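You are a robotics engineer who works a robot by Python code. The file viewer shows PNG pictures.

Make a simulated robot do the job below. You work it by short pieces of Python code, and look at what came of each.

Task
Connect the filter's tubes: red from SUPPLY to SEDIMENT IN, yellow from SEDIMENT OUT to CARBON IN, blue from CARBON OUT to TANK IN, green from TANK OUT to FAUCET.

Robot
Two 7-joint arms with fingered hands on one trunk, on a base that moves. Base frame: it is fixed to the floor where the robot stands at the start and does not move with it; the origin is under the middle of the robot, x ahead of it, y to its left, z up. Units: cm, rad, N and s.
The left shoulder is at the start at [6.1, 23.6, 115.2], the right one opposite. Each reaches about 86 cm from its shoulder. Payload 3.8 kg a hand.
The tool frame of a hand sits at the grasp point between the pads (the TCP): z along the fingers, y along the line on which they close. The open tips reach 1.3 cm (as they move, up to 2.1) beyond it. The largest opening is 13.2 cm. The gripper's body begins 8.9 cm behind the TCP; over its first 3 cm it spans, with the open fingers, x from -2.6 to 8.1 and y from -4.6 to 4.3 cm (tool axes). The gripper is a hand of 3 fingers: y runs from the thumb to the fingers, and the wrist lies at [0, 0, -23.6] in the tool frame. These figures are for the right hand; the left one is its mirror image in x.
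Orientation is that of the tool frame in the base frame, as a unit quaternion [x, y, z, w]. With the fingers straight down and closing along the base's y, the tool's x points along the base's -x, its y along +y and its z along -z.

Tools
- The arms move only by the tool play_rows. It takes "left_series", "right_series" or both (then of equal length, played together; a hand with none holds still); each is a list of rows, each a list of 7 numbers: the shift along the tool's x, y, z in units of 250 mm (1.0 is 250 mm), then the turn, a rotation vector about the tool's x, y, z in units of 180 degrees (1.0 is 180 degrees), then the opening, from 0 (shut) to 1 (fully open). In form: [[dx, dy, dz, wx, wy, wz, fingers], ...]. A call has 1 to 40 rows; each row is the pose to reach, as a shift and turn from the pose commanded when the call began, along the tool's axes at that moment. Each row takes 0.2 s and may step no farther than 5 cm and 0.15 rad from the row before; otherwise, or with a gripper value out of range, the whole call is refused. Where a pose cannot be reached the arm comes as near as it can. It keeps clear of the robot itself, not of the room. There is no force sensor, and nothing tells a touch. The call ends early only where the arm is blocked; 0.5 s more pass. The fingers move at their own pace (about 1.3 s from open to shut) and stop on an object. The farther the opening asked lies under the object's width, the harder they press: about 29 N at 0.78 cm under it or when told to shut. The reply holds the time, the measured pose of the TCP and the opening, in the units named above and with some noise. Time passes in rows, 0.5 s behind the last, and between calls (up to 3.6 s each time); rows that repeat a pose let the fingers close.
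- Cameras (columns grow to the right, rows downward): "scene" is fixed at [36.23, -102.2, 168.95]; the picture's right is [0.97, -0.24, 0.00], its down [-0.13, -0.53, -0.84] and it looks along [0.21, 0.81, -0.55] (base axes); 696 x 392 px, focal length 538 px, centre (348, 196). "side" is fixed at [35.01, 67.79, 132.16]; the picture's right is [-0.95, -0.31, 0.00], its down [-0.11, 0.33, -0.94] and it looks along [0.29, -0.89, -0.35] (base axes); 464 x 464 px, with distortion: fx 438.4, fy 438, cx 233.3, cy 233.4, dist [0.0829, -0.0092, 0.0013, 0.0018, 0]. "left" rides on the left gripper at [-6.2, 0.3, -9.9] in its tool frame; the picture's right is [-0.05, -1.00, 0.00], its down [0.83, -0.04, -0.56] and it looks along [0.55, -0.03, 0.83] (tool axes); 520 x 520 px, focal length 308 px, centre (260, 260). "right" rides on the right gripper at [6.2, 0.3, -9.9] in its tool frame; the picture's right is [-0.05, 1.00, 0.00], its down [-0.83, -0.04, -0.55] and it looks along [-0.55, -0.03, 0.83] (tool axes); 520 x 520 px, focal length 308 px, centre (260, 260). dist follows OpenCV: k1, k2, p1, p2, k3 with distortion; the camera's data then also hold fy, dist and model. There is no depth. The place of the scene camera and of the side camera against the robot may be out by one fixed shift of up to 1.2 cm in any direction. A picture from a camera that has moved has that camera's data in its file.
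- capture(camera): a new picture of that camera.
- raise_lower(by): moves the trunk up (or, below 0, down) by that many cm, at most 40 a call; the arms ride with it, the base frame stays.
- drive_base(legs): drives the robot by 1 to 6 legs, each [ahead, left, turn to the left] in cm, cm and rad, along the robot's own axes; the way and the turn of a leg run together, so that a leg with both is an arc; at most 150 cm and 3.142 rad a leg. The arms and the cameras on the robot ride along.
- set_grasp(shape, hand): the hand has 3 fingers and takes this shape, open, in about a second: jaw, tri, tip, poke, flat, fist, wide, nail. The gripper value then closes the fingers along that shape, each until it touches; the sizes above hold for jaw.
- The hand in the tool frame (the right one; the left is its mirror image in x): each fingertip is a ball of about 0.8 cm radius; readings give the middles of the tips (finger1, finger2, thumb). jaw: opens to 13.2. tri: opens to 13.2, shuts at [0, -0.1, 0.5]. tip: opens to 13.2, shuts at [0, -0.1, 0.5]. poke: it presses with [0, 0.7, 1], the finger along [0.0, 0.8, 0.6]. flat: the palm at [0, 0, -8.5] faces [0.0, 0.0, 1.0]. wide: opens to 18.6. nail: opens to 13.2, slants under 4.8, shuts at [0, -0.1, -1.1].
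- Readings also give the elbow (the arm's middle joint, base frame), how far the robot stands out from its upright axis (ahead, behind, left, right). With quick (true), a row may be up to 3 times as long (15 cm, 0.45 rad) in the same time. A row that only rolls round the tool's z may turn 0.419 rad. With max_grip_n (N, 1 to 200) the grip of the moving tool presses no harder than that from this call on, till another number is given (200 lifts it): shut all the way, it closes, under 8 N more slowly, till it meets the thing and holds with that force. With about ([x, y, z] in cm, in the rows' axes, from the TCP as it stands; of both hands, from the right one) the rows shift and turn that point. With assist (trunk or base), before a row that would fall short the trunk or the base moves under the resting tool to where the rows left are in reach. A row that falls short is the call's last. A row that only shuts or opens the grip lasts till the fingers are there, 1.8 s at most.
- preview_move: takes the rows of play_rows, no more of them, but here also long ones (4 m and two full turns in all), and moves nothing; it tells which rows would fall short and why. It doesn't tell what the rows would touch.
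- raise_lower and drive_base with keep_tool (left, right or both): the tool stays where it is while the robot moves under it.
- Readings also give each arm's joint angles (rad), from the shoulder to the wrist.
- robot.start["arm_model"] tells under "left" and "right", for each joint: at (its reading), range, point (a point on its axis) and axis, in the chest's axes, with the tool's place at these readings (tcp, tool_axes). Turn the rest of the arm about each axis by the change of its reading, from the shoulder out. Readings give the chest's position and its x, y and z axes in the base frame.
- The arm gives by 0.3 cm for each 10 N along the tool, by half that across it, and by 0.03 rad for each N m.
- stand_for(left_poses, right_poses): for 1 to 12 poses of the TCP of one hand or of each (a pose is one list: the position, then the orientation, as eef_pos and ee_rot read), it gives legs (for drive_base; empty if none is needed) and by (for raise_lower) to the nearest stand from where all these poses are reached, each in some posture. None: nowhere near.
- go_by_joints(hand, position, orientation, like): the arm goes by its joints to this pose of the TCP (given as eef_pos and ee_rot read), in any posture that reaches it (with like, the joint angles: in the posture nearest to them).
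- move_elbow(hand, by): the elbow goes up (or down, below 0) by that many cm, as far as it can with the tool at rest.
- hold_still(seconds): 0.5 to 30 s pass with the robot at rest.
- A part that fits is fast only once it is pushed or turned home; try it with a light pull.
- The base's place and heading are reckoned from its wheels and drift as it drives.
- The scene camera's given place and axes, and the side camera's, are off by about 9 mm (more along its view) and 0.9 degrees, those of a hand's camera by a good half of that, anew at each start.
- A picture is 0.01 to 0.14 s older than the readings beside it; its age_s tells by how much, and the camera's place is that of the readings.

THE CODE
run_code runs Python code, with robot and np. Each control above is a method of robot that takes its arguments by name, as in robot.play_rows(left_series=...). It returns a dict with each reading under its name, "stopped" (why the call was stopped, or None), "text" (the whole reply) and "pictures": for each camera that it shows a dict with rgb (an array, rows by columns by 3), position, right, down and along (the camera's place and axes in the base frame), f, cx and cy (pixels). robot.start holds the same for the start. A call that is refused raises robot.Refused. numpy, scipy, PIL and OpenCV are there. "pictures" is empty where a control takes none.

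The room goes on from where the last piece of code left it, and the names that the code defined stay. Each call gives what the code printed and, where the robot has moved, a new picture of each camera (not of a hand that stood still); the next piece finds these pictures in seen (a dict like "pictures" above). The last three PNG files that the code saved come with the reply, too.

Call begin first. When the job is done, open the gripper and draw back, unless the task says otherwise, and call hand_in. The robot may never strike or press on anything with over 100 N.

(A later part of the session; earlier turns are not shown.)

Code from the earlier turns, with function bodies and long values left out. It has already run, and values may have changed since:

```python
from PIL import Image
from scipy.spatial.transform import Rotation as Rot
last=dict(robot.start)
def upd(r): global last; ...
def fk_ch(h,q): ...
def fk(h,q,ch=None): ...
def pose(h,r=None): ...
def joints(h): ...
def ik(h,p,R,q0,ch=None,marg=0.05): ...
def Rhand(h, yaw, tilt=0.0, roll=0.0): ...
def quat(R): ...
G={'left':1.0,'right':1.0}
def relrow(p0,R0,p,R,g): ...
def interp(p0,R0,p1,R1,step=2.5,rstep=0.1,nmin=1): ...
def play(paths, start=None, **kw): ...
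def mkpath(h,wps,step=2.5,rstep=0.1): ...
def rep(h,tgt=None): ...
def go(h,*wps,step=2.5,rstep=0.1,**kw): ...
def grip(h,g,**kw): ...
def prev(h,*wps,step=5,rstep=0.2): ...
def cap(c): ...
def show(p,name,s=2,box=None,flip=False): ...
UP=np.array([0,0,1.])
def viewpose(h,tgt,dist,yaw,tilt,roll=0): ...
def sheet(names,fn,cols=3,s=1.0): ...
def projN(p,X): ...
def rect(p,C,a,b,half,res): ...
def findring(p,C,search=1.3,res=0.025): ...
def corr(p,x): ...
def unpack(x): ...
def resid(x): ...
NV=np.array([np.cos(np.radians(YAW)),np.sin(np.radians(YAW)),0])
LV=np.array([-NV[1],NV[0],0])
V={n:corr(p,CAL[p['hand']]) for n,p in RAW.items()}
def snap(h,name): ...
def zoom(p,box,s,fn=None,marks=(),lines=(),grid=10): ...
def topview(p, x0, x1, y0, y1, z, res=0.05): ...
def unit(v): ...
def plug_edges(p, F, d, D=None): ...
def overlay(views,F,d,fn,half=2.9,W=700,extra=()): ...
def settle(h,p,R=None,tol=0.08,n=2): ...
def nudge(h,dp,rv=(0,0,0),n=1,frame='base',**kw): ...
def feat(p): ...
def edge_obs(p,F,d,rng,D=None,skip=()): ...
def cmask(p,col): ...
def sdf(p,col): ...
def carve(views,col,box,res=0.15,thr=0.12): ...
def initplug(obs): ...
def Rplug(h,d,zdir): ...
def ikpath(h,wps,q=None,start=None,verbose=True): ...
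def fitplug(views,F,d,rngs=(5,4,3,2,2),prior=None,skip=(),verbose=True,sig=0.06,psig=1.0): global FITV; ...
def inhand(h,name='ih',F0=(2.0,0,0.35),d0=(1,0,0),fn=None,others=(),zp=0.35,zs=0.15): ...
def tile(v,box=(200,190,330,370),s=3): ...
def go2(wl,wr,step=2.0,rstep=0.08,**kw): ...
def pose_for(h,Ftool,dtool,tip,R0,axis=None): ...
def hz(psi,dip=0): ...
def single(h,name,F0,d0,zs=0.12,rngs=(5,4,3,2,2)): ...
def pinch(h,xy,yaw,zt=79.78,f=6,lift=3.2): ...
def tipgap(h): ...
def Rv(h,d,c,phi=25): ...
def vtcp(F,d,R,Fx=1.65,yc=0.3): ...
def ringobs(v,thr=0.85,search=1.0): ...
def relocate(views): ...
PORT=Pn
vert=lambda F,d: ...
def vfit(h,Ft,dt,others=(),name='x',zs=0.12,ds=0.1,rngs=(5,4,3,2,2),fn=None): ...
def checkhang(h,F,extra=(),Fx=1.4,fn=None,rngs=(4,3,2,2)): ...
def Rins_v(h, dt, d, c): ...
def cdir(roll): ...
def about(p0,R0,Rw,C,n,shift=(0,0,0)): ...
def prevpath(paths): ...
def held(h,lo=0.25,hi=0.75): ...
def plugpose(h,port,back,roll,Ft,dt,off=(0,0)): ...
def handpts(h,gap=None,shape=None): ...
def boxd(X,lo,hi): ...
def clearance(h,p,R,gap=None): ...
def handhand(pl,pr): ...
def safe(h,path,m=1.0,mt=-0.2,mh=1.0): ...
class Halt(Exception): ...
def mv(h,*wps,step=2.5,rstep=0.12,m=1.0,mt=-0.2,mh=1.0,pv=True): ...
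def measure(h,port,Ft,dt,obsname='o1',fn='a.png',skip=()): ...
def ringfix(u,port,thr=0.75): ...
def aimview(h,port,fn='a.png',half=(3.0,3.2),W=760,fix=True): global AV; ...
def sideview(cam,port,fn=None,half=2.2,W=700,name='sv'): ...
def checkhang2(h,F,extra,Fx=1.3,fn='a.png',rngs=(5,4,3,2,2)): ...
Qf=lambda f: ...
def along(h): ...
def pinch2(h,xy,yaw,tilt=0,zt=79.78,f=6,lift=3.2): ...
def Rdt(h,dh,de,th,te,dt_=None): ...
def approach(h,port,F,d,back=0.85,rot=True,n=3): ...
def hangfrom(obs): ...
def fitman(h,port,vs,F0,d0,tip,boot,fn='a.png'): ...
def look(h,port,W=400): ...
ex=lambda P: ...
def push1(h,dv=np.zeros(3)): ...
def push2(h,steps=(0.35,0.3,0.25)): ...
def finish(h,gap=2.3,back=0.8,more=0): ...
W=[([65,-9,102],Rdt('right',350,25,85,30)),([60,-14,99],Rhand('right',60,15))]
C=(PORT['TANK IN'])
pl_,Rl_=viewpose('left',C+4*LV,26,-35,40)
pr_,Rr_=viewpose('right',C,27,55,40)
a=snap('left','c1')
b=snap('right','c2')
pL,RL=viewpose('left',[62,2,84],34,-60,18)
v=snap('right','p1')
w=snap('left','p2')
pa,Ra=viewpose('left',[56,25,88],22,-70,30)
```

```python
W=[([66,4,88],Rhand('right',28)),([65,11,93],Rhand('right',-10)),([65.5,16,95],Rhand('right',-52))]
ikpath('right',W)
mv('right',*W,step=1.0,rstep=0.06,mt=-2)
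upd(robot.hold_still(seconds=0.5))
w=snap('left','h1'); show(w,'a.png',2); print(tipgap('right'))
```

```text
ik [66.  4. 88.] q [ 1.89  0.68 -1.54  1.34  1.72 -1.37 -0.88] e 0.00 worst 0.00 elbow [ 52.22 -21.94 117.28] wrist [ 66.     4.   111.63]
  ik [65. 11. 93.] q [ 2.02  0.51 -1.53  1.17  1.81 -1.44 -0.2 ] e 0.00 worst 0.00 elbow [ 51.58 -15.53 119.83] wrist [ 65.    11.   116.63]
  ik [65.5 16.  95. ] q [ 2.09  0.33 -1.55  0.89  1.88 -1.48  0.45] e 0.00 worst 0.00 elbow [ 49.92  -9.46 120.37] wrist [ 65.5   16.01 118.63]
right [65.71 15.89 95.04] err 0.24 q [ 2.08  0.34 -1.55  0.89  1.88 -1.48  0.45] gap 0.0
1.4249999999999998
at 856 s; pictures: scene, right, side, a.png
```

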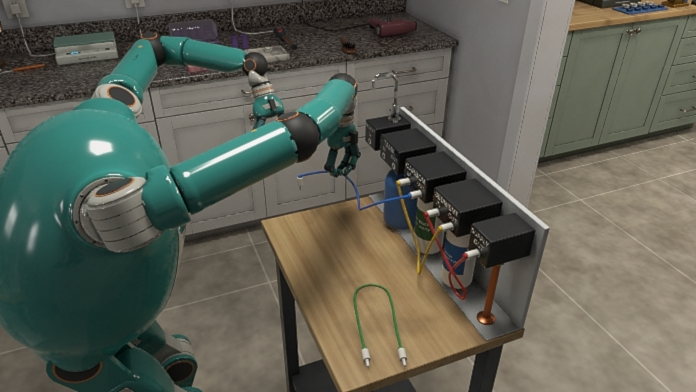

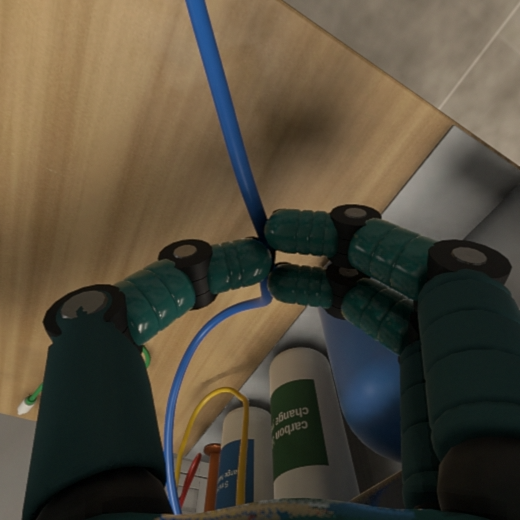

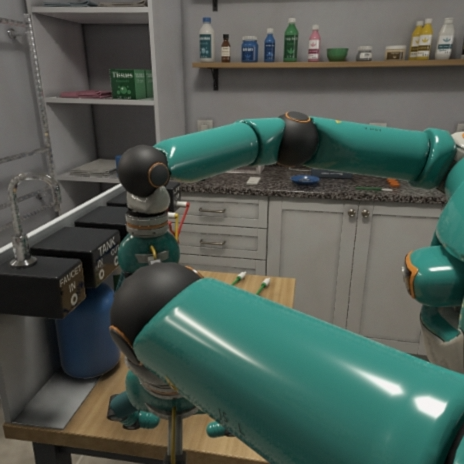

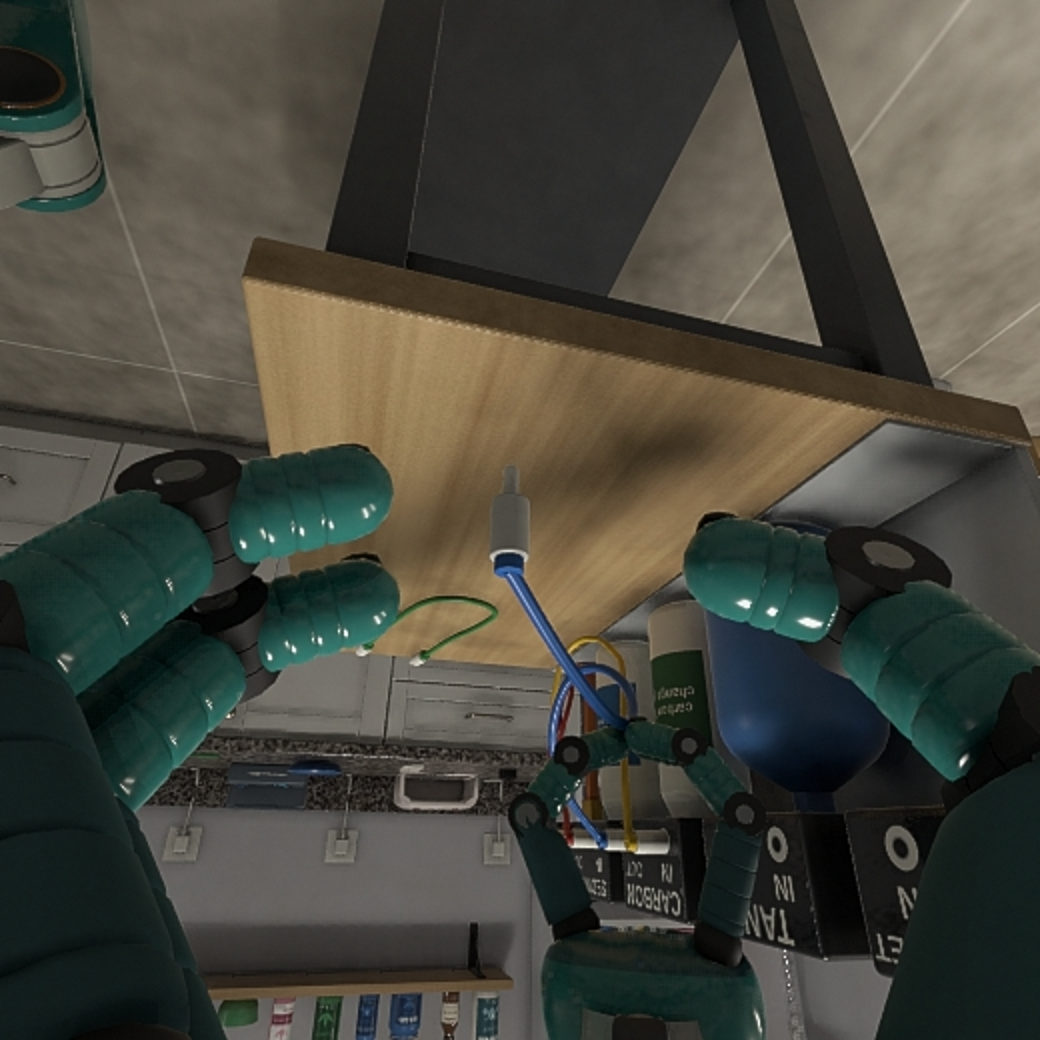

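```python
F=hangfrom([(w,(254.3,285),(255.5,234))])
upd(robot.set_grasp(shape='jaw',hand='left')); G['left']=5/13.2
grip('left',G['left'])
pa,Ra=viewpose('left',F+[0,0,1],19,-75,30); pb_,Rb_=viewpose('left',F+[0,0,1],19,-25,22)
ikpath('left',[(pa,Ra),(pb_,Rb_)]); print(handhand((pb_,Rb_),pose('right')))
mv('left',(pa,Ra)); upd(robot.hold_still(seconds=0.5)); snap('left','h2')
mv('left',(pb_,Rb_)); upd(robot.hold_still(seconds=0.5)); snap('left','h3')
Image.fromarray(np.hstack([zoom(V[k],(200,190,320,320),5.5) for k in ('h2','h3')])).save('a.png')
```

```text
boot [56.08 22.55 91.26] res [-0.2 -0.   0.3  0. ]
left gap 5.15 [[-1.23, 3.18, 0.5], [1.2, 3.11, 0.53], [0.01, -3.62, 0.36]]
  ik [54.08 28.96 92.19] q [ 1.34  1.45 -1.02  1.91  1.94 -1.09 -2.33] e 0.00 worst 0.00 elbow [ 25.63  55.99 115.11] wrist [ 51.02  40.38 112.66]
  ik [50.31 24.94 93.1 ] q [ 1.48  1.4  -1.07  2.35  1.35 -1.24 -0.79] e 0.00 worst 0.00 elbow [ 27.89  54.87 116.33] wrist [ 42.29  28.69 115.01]
10.991919825597297
left [54.07 28.86 92.14] err 0.11 q [ 1.33  1.44 -1.    1.91  1.94 -1.1  -2.33] gap 5.08
left [50.37 25.05 93.1 ] err 0.13 q [ 1.46  1.4  -1.06  2.36  1.34 -1.24 -0.79] gap 5.08
at 864 s; pictures: scene, left, side, a.png
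```

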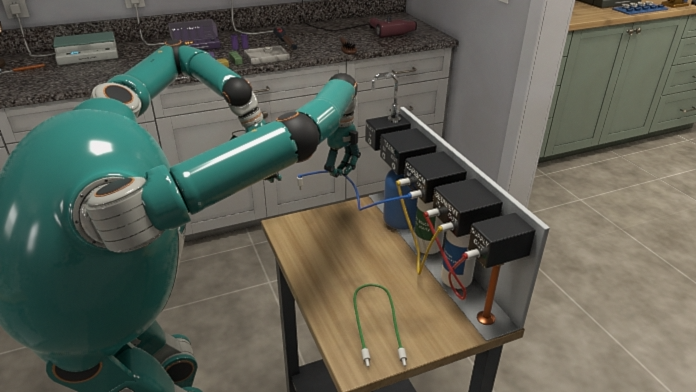

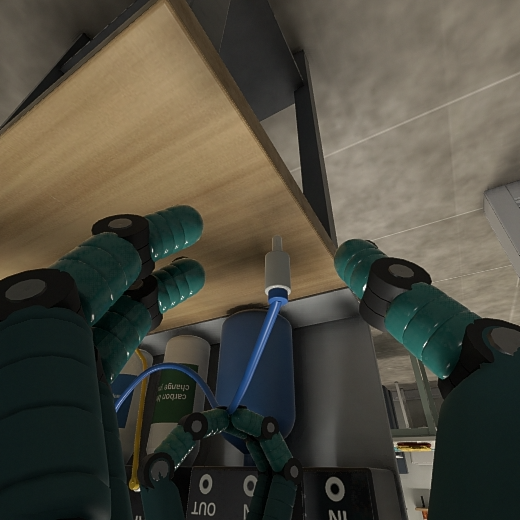

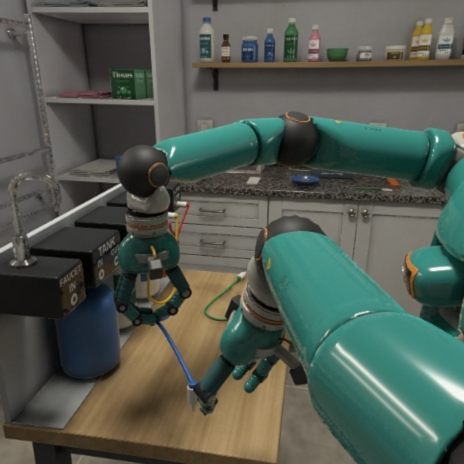

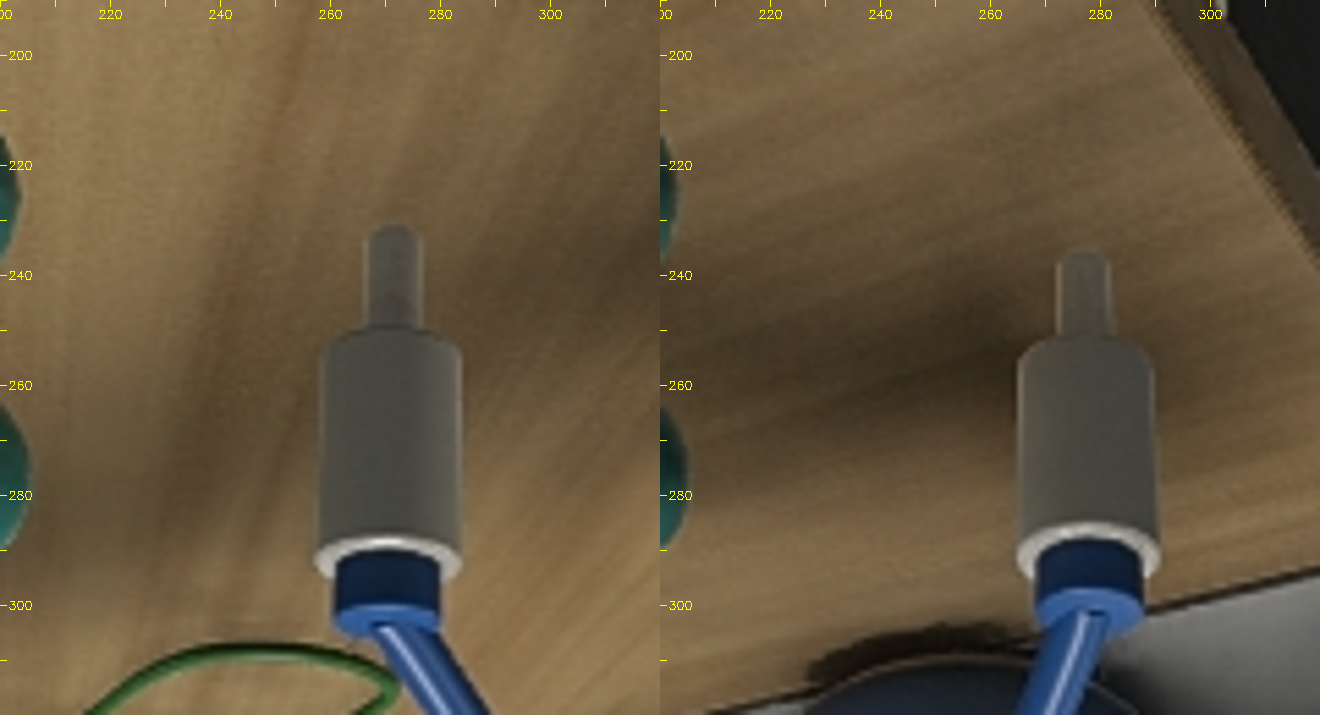

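```python
d=np.array([0,0,-1.])
F=hangfrom([(V['h2'],(270.4,302.8),(271.6,232.4)),(V['h3'],(278.2,301.2),(277,236.7))])
F,d2=fitplug([V['h2'],V['h3']],F,d,rngs=(2,2),sig=0.05,prior=vert,psig=0.08)
HV=[V['h2'],V['h3']]
Rg=Rv('left',d,hz(138),23); pg=vtcp(F,d,Rg,1.35,0.25)
print(handhand((pg,Rg),pose('right'))); ikpath('left',[(pg,Rg)])
G['left']=3.3/13.2
mv('left',(pg-4*Rg[:,2]-1.0*Rg[:,0],Rg))
mv('left',(pg,Rg),step=0.8); upd(robot.hold_still(seconds=0.5))
F2,gp=checkhang2('left',F,HV,Fx=1.35,rngs=(4,3,2,2))
```

```text
boot [55.89 23.12 91.61] res [-0.2 -0.6 -0.3 -0.4 -0.   0.4  0.   0.8]
fit F [55.9  23.13 88.61] yaw 12.0 pitch -89.6 n [57, 44] med px 0.12 off [-0.02 -0.03  0.    0.03]
6.062318060045358
  ik [55.94 23.43 90.38] q [ 1.45  1.27 -1.1   2.09  1.42 -1.14 -1.26] e 0.00 worst 0.00 elbow [ 30.8   53.26 113.59] wrist [ 49.07  29.62 112.13]
left [54.09 25.11 93.59] err 0.08 q [ 1.46  1.37 -1.04  2.16  1.51 -1.16 -1.28] gap 3.37
left [55.91 23.33 90.36] err 0.11 q [ 1.47  1.28 -1.11  2.1   1.42 -1.13 -1.25] gap 3.37
fit F [55.8  23.22 88.55] yaw 7.1 pitch -89.4 n [49, 57, 44] med px 0.11 off [-0.    0.   -0.09 -0.14  0.05 -0.09]
grip point in tool [-0.2   0.17  0.44]
at 867 s; pictures: scene, left, side, a.png
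```

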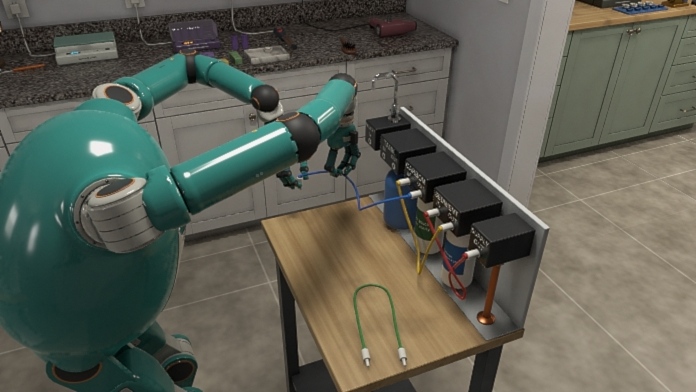

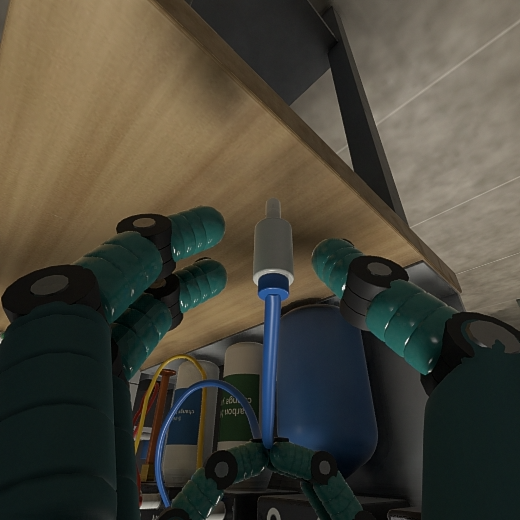

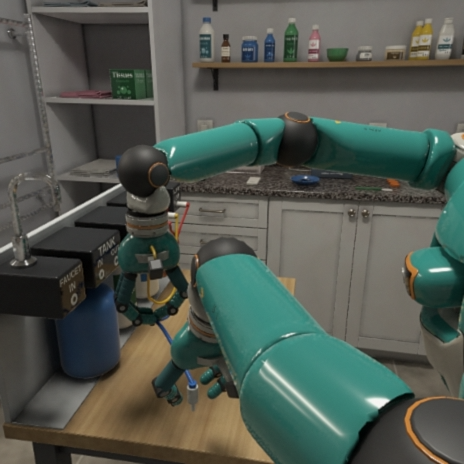

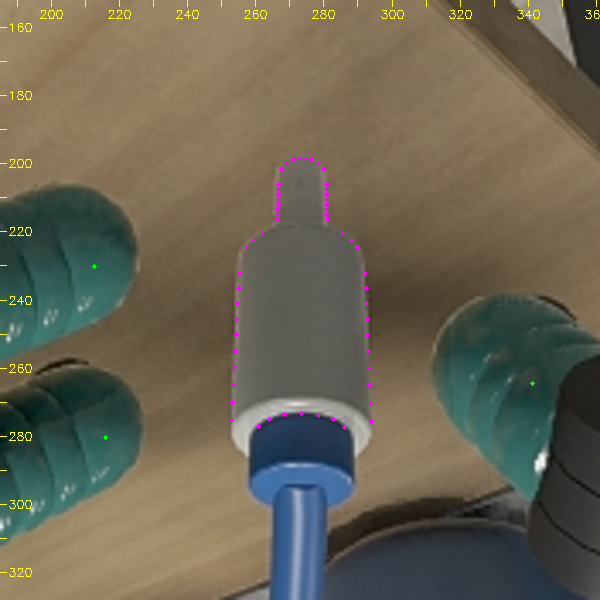

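```python
nudge('left',[0.0,-0.3,-0.1],frame='tool')
v0=snap('left','x0')
grip('left',0,max_grip_n=6)
grip('left',0,max_grip_n=10)
v=snap('left','x'); Image.fromarray(np.hstack([zoom(u,(200,180,330,310),5) for u in (v0,v)])).save('a.png')
Ft=np.array([-0.2,0.3,1.78]); dt=unit([-0.21,-0.08,0.97]); St=Ft-3.0*dt
pl,Rl=pose('left'); pr,Rr=pose('right')
Qz=Rot.from_rotvec([0,0,np.radians(-28)]).as_matrix()
PL=about(pl,Rl,Qz,pr,10,shift=(0,-1,1)); PR=about(pr,Rr,Qz,pr,10,shift=(0,-1,1))
ikpath('right',[PR[-1]]); print(clearance('right',*PR[-1],0.3))
S=PL[-1][0]+PL[-1][1]@St; print(S,PR[-1][0]-S)
R2=Rdt('left',20,22,-66,10); P2=about(*PL[-1],R2@PL[-1][1].T,S,14)
CURP='TANK IN'
pb,Rb=plugpose('left',CURP,3.0,-22,Ft,dt)
WL=[([64,21,95.5],Rdt('left',15,5,-75,32)),([66.5,15.5,100],Rdt('left',10,0,-80,55)),(pb,Rb)]
ikpath('left',[PL[-1],P2[6],P2[-1]]+WL)
print([round(handhand(w,PR[-1]),1) for w in P2[::3]],[np.round(clearance('left',*w,0.5),1) for w in P2[::6]])
```

```text
left moved [0.08 0.23 0.17] now [55.99 23.57 90.55] gap 3.37
left gap 0.7 [[-1.19, 1.26, 0.49], [1.23, 0.93, 0.5], [0.02, -1.24, 0.37]]
left gap 0.61 [[-1.23, 1.21, 0.47], [1.18, 0.7, 0.54], [0.02, -1.06, 0.27]]
  ik [65.7  14.89 96.02] q [ 2.12  0.38 -1.59  0.95  1.92 -1.46  0.95] e 0.00 worst 0.00 elbow [ 50.18 -10.89 121.54] wrist [ 65.57  14.68 119.65]
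(3.596324718519243, 16.16269874029321)
[60.22 26.06 92.78] [  5.48 -11.17   3.24]
  ik [60.74 26.2  91.56] q [ 1.48  1.19 -1.05  1.7   1.75 -1.24 -2.13] e 0.00 worst 0.00 elbow [ 32.82  51.75 112.93] wrist [ 57.55  34.93 113.3 ]
  ik [61.23 26.51 92.03] q [ 1.43  1.26 -1.09  2.14  1.01 -1.17 -1.74] e 0.00 worst 0.00 elbow [ 30.88  53.13 113.02] wrist [ 48.    28.64 111.5 ]
  ik [61.43 26.62 92.74] q [ 1.3   1.16 -1.23  2.35  0.15 -1.43 -1.57] e 0.00 worst 0.00 elbow [ 31.41  52.15 108.07] wrist [ 40.69  24.04 103.79]
  ik [64.  21.  95.5] q [ 1.46  0.96 -1.44  2.26 -0.08 -1.59 -1.92] e 0.00 worst 0.00 elbow [ 36.95  47.17 108.01] wrist [ 41.37  18.24 101.77]
  ik [ 66.5  15.5 100. ] q [ 1.69  0.81 -1.51  2.17  0.04 -1.66 -2.29] e 0.00 worst 0.00 elbow [ 41.46  41.74 112.2 ] wrist [ 43.6   12.74 105.19]
  ik [ 69.72  11.87 100.87] q [ 1.8   0.69 -1.55  1.99  0.14 -1.63 -2.49] e 0.00 worst 0.00 elbow [ 43.58  37.39 114.14] wrist [ 46.91   8.74 106.21]
[5.9, 5.6, 6.1, 7.3, 7.3] [array([10.2,  9.7]), array([11.2,  9.8]), array([11.9,  9.9])]
at 870 s; pictures: scene, left, side, a.png
```

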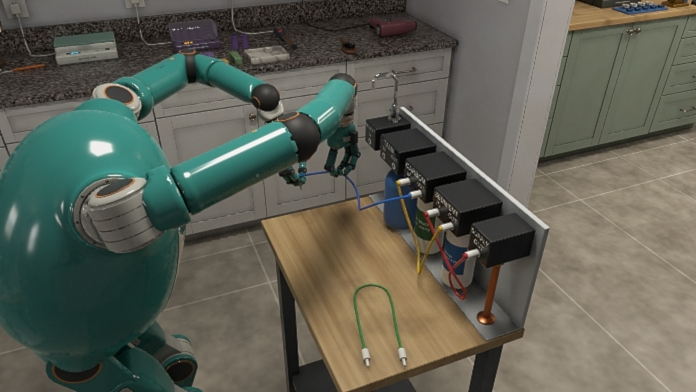

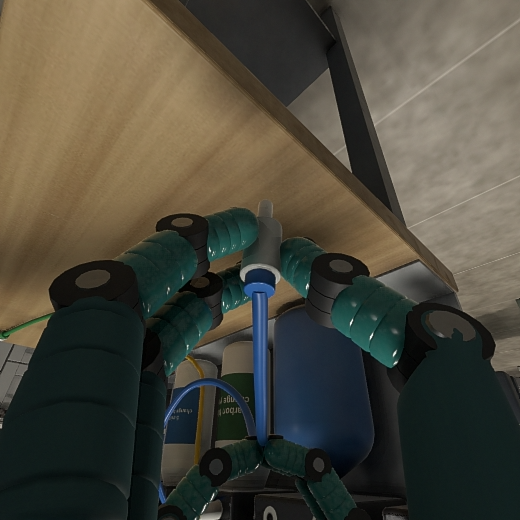

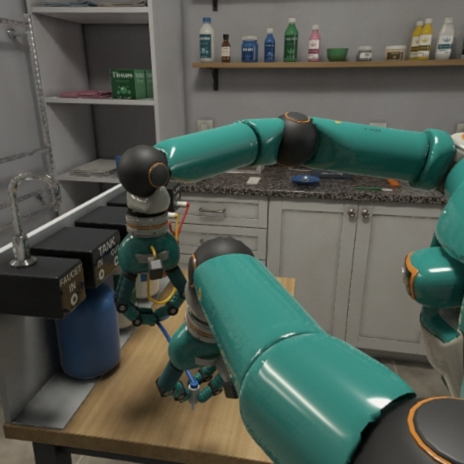

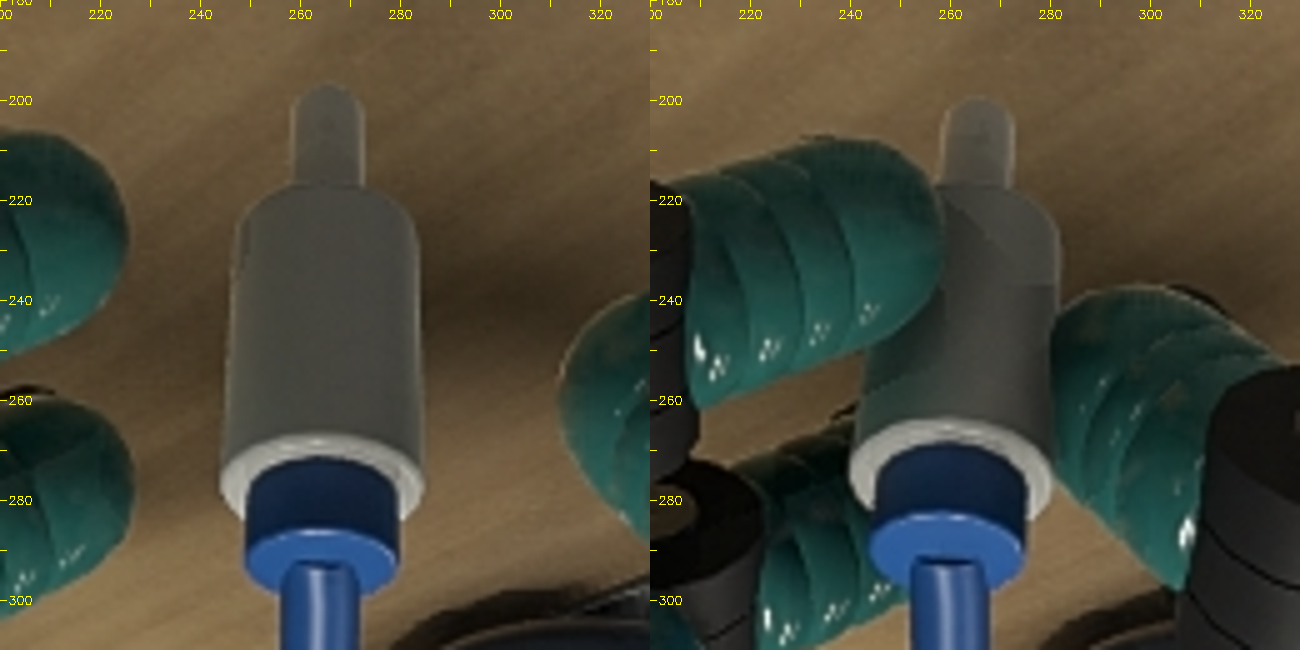

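```python
grip('left',3.3/13.2,max_grip_n=6)
nudge('left',[-0.13,0,0.0],frame='tool'); upd(robot.hold_still(seconds=0.8))
v0=snap('left','x0')
grip('left',0,max_grip_n=6)
grip('left',0,max_grip_n=10)
v=snap('left','x'); Image.fromarray(np.hstack([zoom(u,(200,180,330,310),5) for u in (v0,v)])).save('a.png')
```

```text
left gap 3.28 [[-1.24, 2.41, 0.53], [1.23, 2.41, 0.45], [-0.01, -2.54, 0.4]]
left moved [-0.17  0.05 -0.03] now [55.82 23.61 90.51] gap 3.29
left gap 0.46 [[-1.21, 0.85, 0.57], [1.13, 1.11, 0.52], [-0.01, -1.18, 0.35]]
left gap 0.36 [[-1.21, 0.85, 0.57], [1.13, 1.11, 0.52], [0.05, -1.09, 0.39]]
at 875 s; pictures: scene, side, a.png
```

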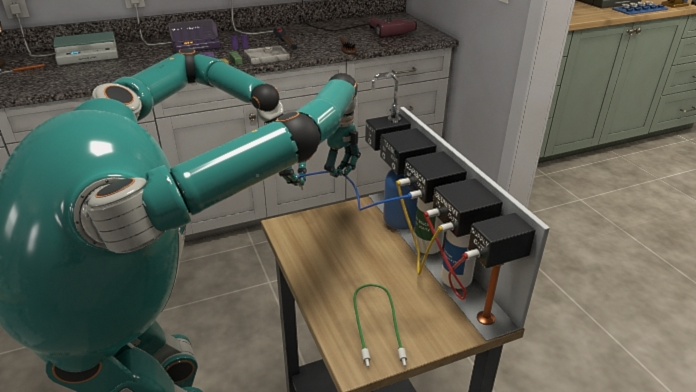

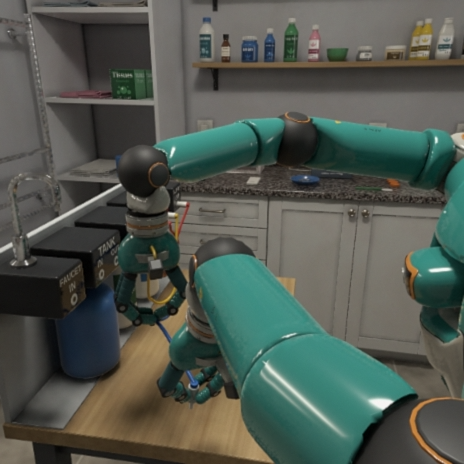

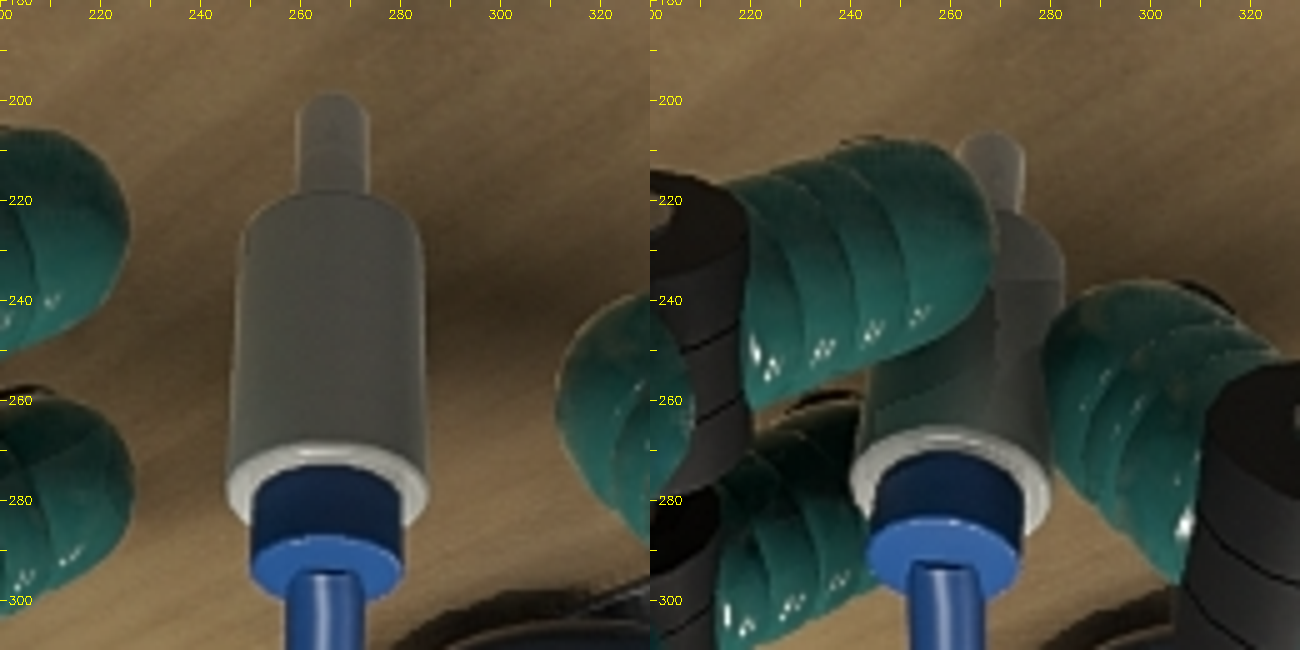

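```python
pl,Rl=pose('left'); pr,Rr=pose('right')
PL=about(pl,Rl,Qz,pr,10,shift=(0,-1,1)); PR=about(pr,Rr,Qz,pr,10,shift=(0,-1,1))
S=PL[-1][0]+PL[-1][1]@St
R2=Rdt('left',20,22,-66,10); P2=about(*PL[-1],R2@PL[-1][1].T,S,14)
play({'left':PL,'right':PR}); print(last['left_finger_gap'],last['left_fingertips'])
play({'left':P2}); print(last['left_finger_gap'],last['left_fingertips'],joints('left'),pose('left')[0],P2[-1][0])
v=snap('left','x'); zoom(v,(200,180,330,310),5,'a.png'); print(held('left',lo=0.15))
```

```text
0.42 [[-1.2, 0.83, 0.51], [1.13, 1.11, 0.52], [0.05, -1.09, 0.39]]
0.44 [[-1.2, 0.83, 0.51], [1.24, 1.01, 0.49], [0.05, -1.09, 0.39]] [ 1.33  1.18 -1.28  2.35  0.15 -1.41 -1.53] [61.39 26.87 92.72] [61.29 26.76 92.69]
True
at 881 s; pictures: scene, right, left, side, a.png
```

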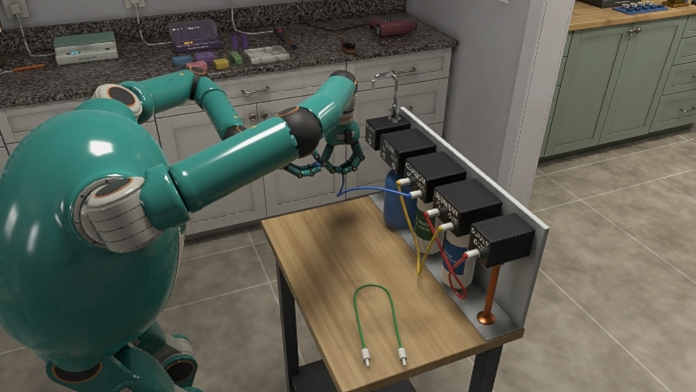

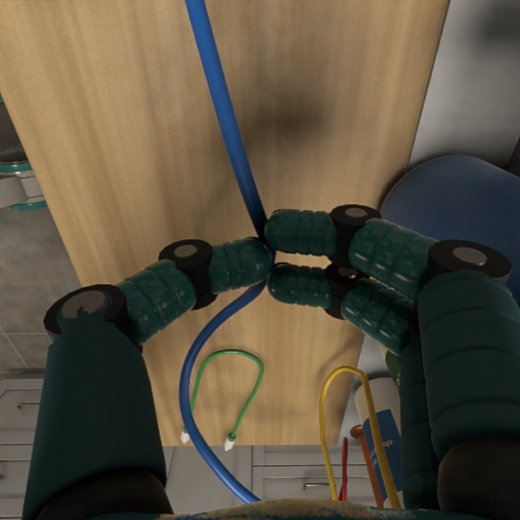

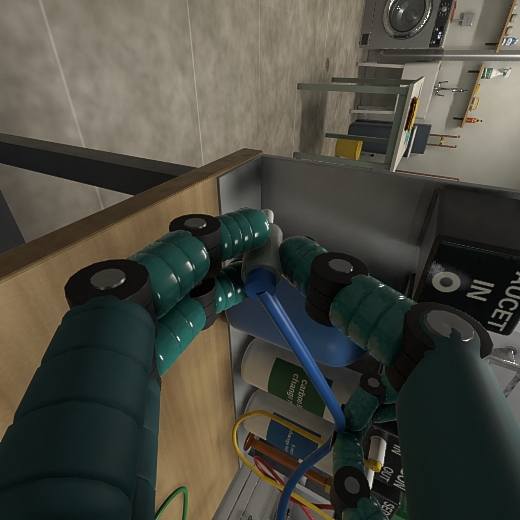

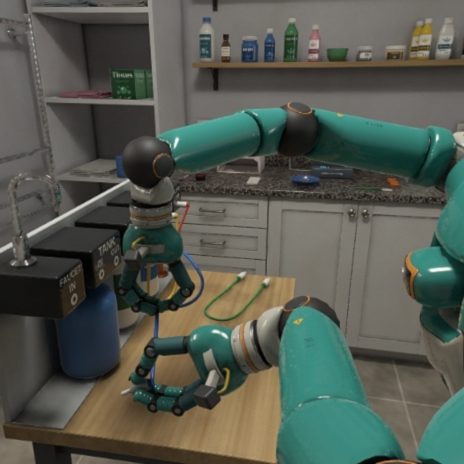

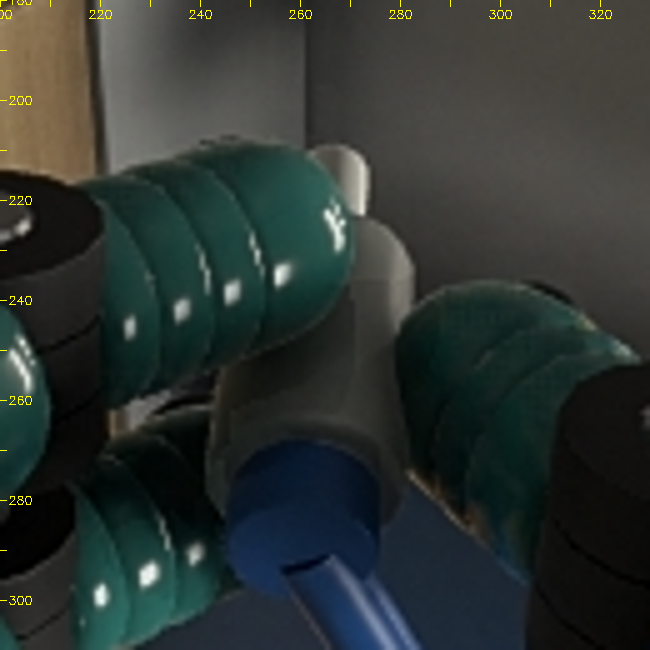

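```python
pr,Rr=pose('right')
go('right',(pr+[0.1,-0.2,-5],Rr),step=1.0)
assert held('left',lo=0.15)
grip('right',2.5/13.2)
pr,Rr=pose('right'); go('right',(pr+[0,0,5],Rr),(pr+[-2,-5,15],Rhand('right',-40,0)))
print(last['left_finger_gap'],last['left_fingertips']); assert held('left',lo=0.15)
Ft=np.array([-0.12,0.12,1.8]); dt=unit([-0.18,-0.08,0.98])
pb,Rb=plugpose('left',CURP,3.0,-22,Ft,dt)
po,Ro=viewpose('right',PORT[CURP]-2.5*NV,29,71,35)
G['right']=7.3/13.2
pR_=mkpath('right',[([64,2,108],Rhand('right',20,10)),(po,Ro)],2.5,0.12)
pL_=mkpath('left',WL[:2]+[(pb,Rb)],1.1,0.08)
n=max(len(pR_),len(pL_)); ex=lambda P:P+[P[-1]]*(n-len(P))
hh=min(handhand(a,b) for a,b in zip(ex(pL_),ex(pR_)))
print(len(pR_),len(pL_),hh,min(clearance('right',*w)[0] for w in pR_),min(clearance('left',*w,0.5)[0] for w in pL_))
assert hh>2 and min(clearance('right',*w)[0] for w in pR_)>1.5
play({'left':pL_,'right':pR_}); print(joints('left'),pose('left')[0]-pb)
F,d,Ft2,dt2=measure('left',CURP,Ft,dt); print(Ft2,dt2); vs=list(FITV)
```

```text
right p=[65.74 14.74 91.11] gap=0.0 q=[ 2.05  0.36 -1.62  0.96  1.88 -1.39  0.96] elb=[50.72, -10.73, 119.08] err=[ 0.07  0.1  -0.01] rerr=[0. 0. 0.]
right gap 2.44 [[1.26, 2.09, -1.07], [-1.27, 2.0, -1.06], [0.04, -2.18, -1.24]]
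right p=[ 63.71   9.69 106.18] gap=2.45 q=[ 2.21  0.59 -1.46  1.15  1.94 -1.64  0.3 ] elb=[49.76, -16.71, 126.68] err=[-0.03 -0.01  0.07] rerr=[-0.18  0.19  0.48]
0.45 [[-1.2, 0.83, 0.51], [1.24, 1.01, 0.49], [0.05, -1.09, 0.39]]
18 19 6.120306432072222 4.830105248121981 4.79343591106082
[ 1.81  0.68 -1.61  1.98  0.12 -1.64 -2.43] [-0.07 -0.09 -0.01]
ring 0.96 [-0.07  0.01]; ring 0.97 [-0.13  0.11]; 
fit F [ 71.32  12.2  100.64] yaw 7.2 pitch -2.8 n [20, 35] med px 0.19 off [-0.  0. -0.  0.]
tip rel port (n,l,up) [-3.13 -0.26  0.02] axis left -0.7 up -2.8 gap 0.46 [[-1.24, 0.71, 0.5], [1.24, 1.01, 0.49], [0.05, -1.09, 0.39]]
[-0.15 -0.06  1.72] [-0.13 -0.07  0.99]
at 891 s; pictures: scene, right, left, side, a.png
```

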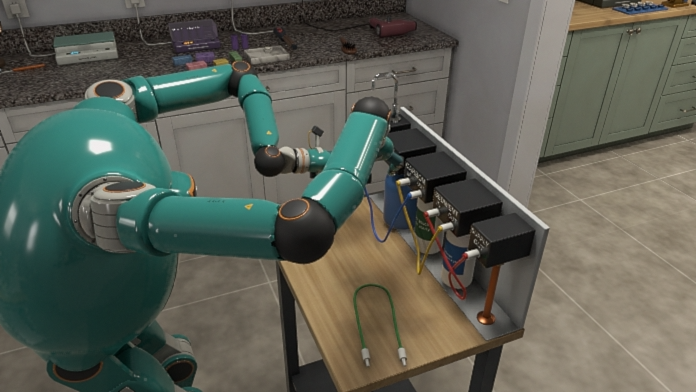

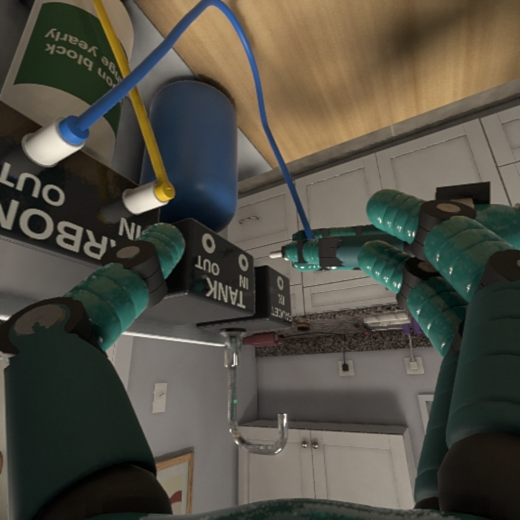

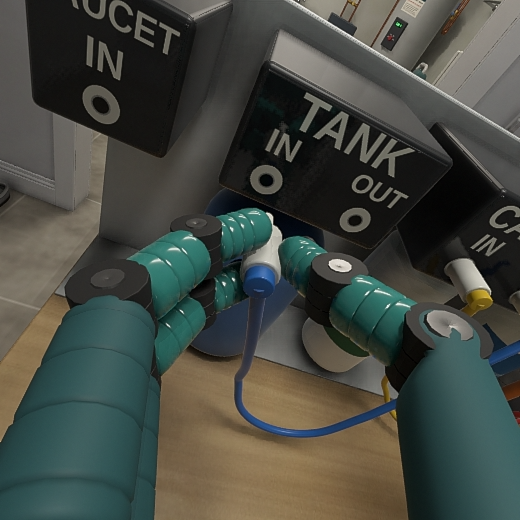

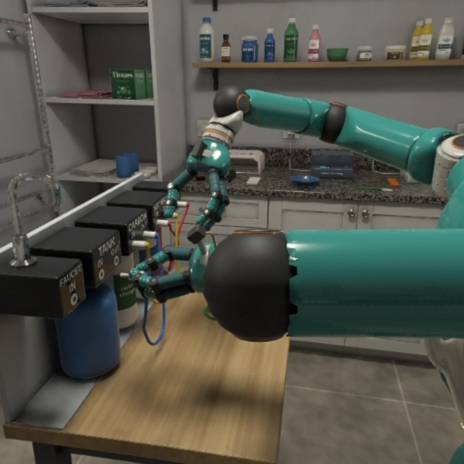

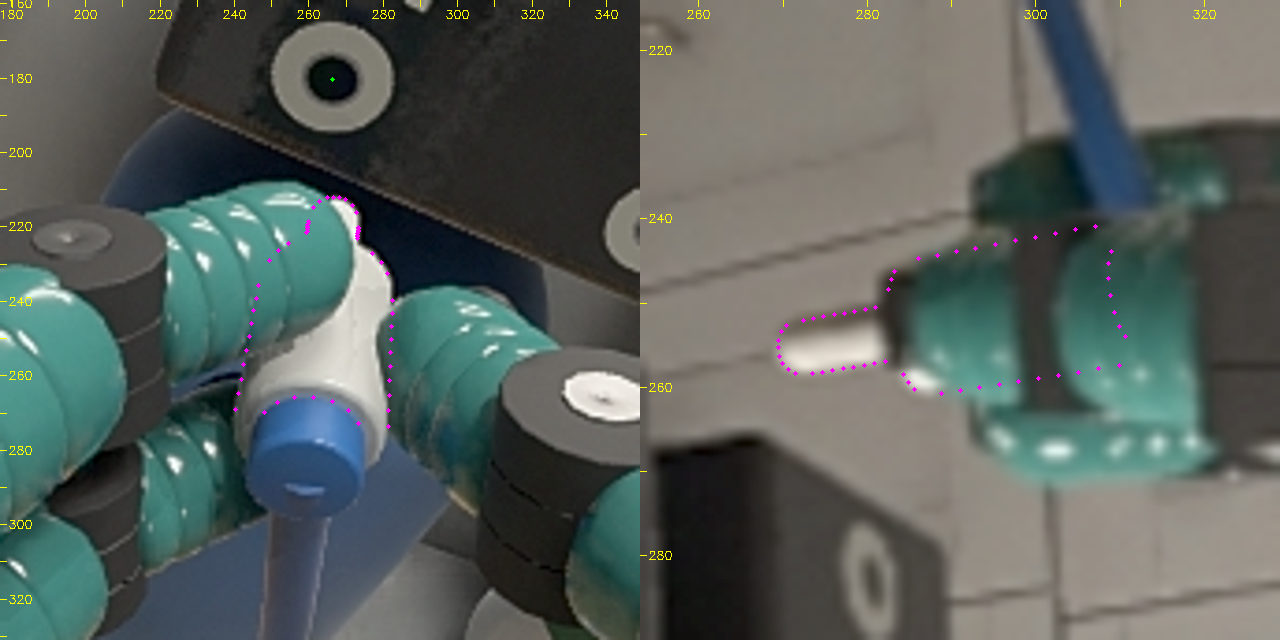

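```python
approach('left',CURP,F,unit(d+0.3*(NV-d)) if False else d)
aimview('left',CURP)
```

```text
left moved [ 2.19  0.61 -0.17] now [ 71.8   12.56 100.65] gap 0.46
no ring 0.52; ring 0.97 [-0.12  0.12]; gap 0.46 [[-1.24, 0.71, 0.5], [1.24, 1.01, 0.49], [0.05, -1.09, 0.39]]
at 892 s; pictures: scene, left, side, a.png
```

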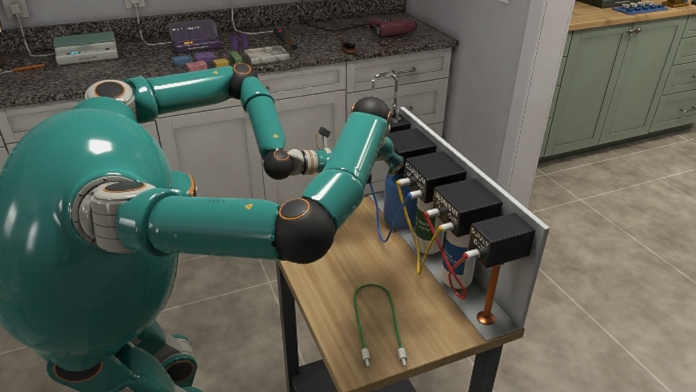

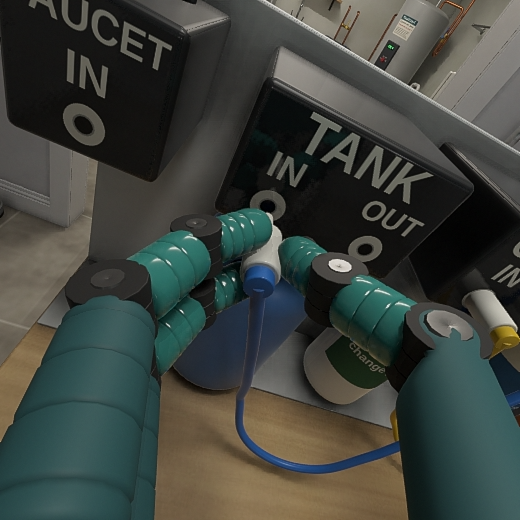

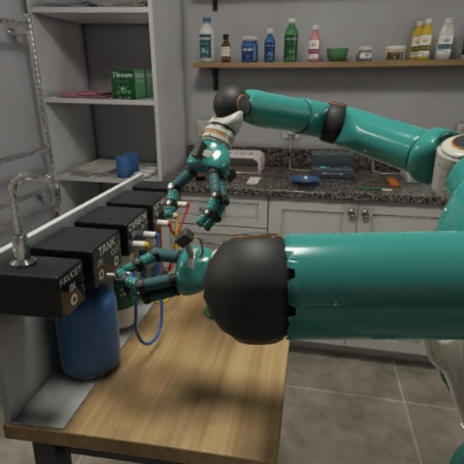

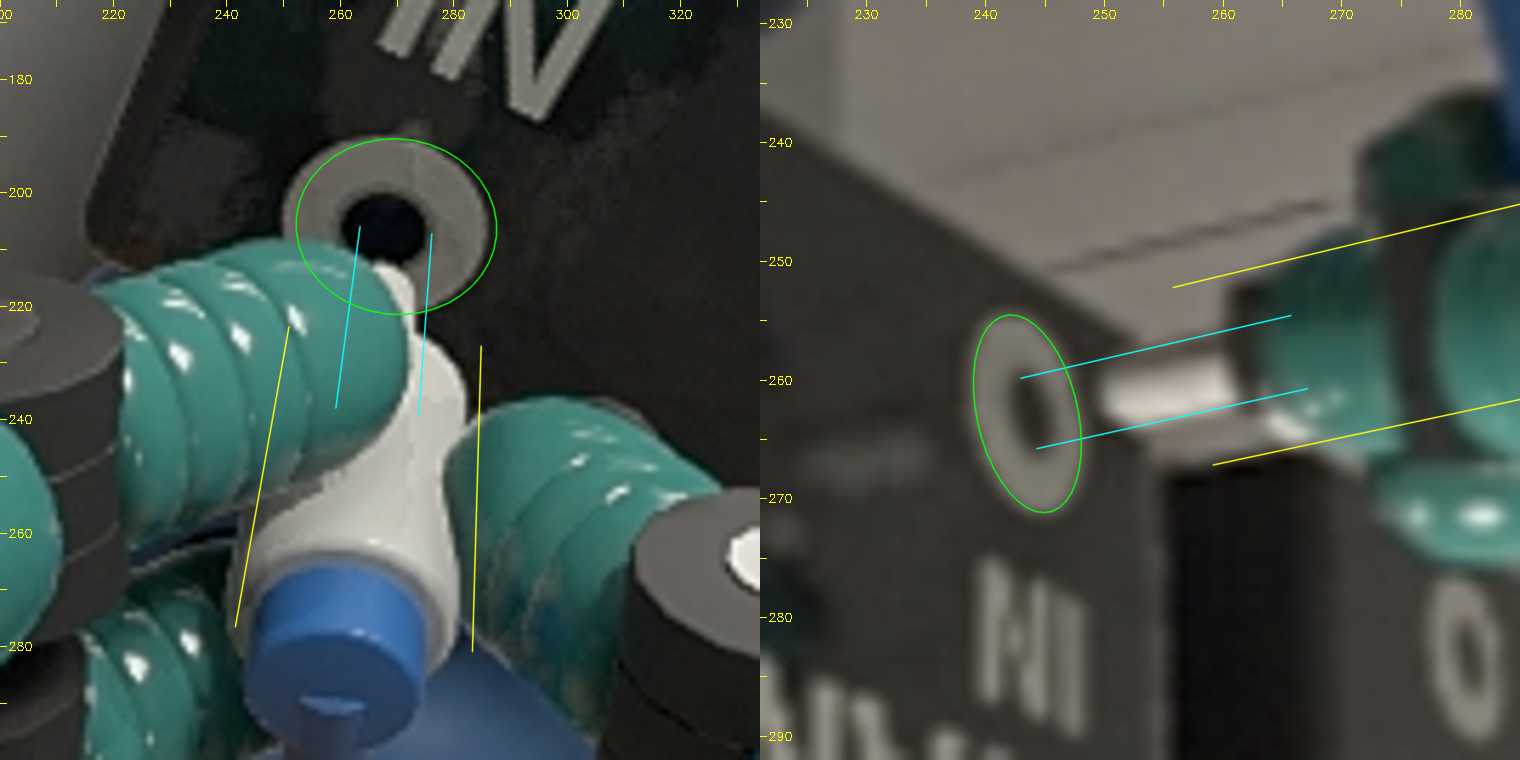

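```python
push1('left',dv=-0.04*UP)
if along('left')>-2.45 and held('left',lo=0.15,hi=0.9): push2('left')
```

```text
-4.2013236902382465
left moved [1.29 0.21 0.05] now [ 73.09  12.77 100.7 ] gap 0.47
-2.894677386843013
left moved [0.7  0.01 0.03] now [ 73.79  12.78 100.73] gap 0.5
-2.200020266488353
left moved [ 0.01  0.06 -0.04] now [ 73.8   12.84 100.69] gap 0.51
-2.181818932039784
[[-1.18, 0.84, 0.44], [1.24, 1.01, 0.49], [0.05, -1.09, 0.39]]
left gap 0.51 [[-1.16, 0.82, 0.46], [1.24, 1.01, 0.49], [-0.02, -1.07, 0.3]]
-2.1705321118041576
left moved [ 0.13  0.09 -0.05] now [ 73.94  12.94 100.64] gap 0.56
-2.0293350601114555
left moved [ 0.2  -0.14  0.03] now [ 74.14  12.8  100.67] gap 0.61
-1.850617352047143
left moved [0.33 0.08 0.05] now [ 74.47  12.88 100.72] gap 0.62
-1.5127248553364392
[[-1.16, 0.82, 0.46], [1.26, 1.05, 0.41], [0.0, -1.07, 0.34]]
at 896 s; pictures: scene, left, side, a.png, b.png
```

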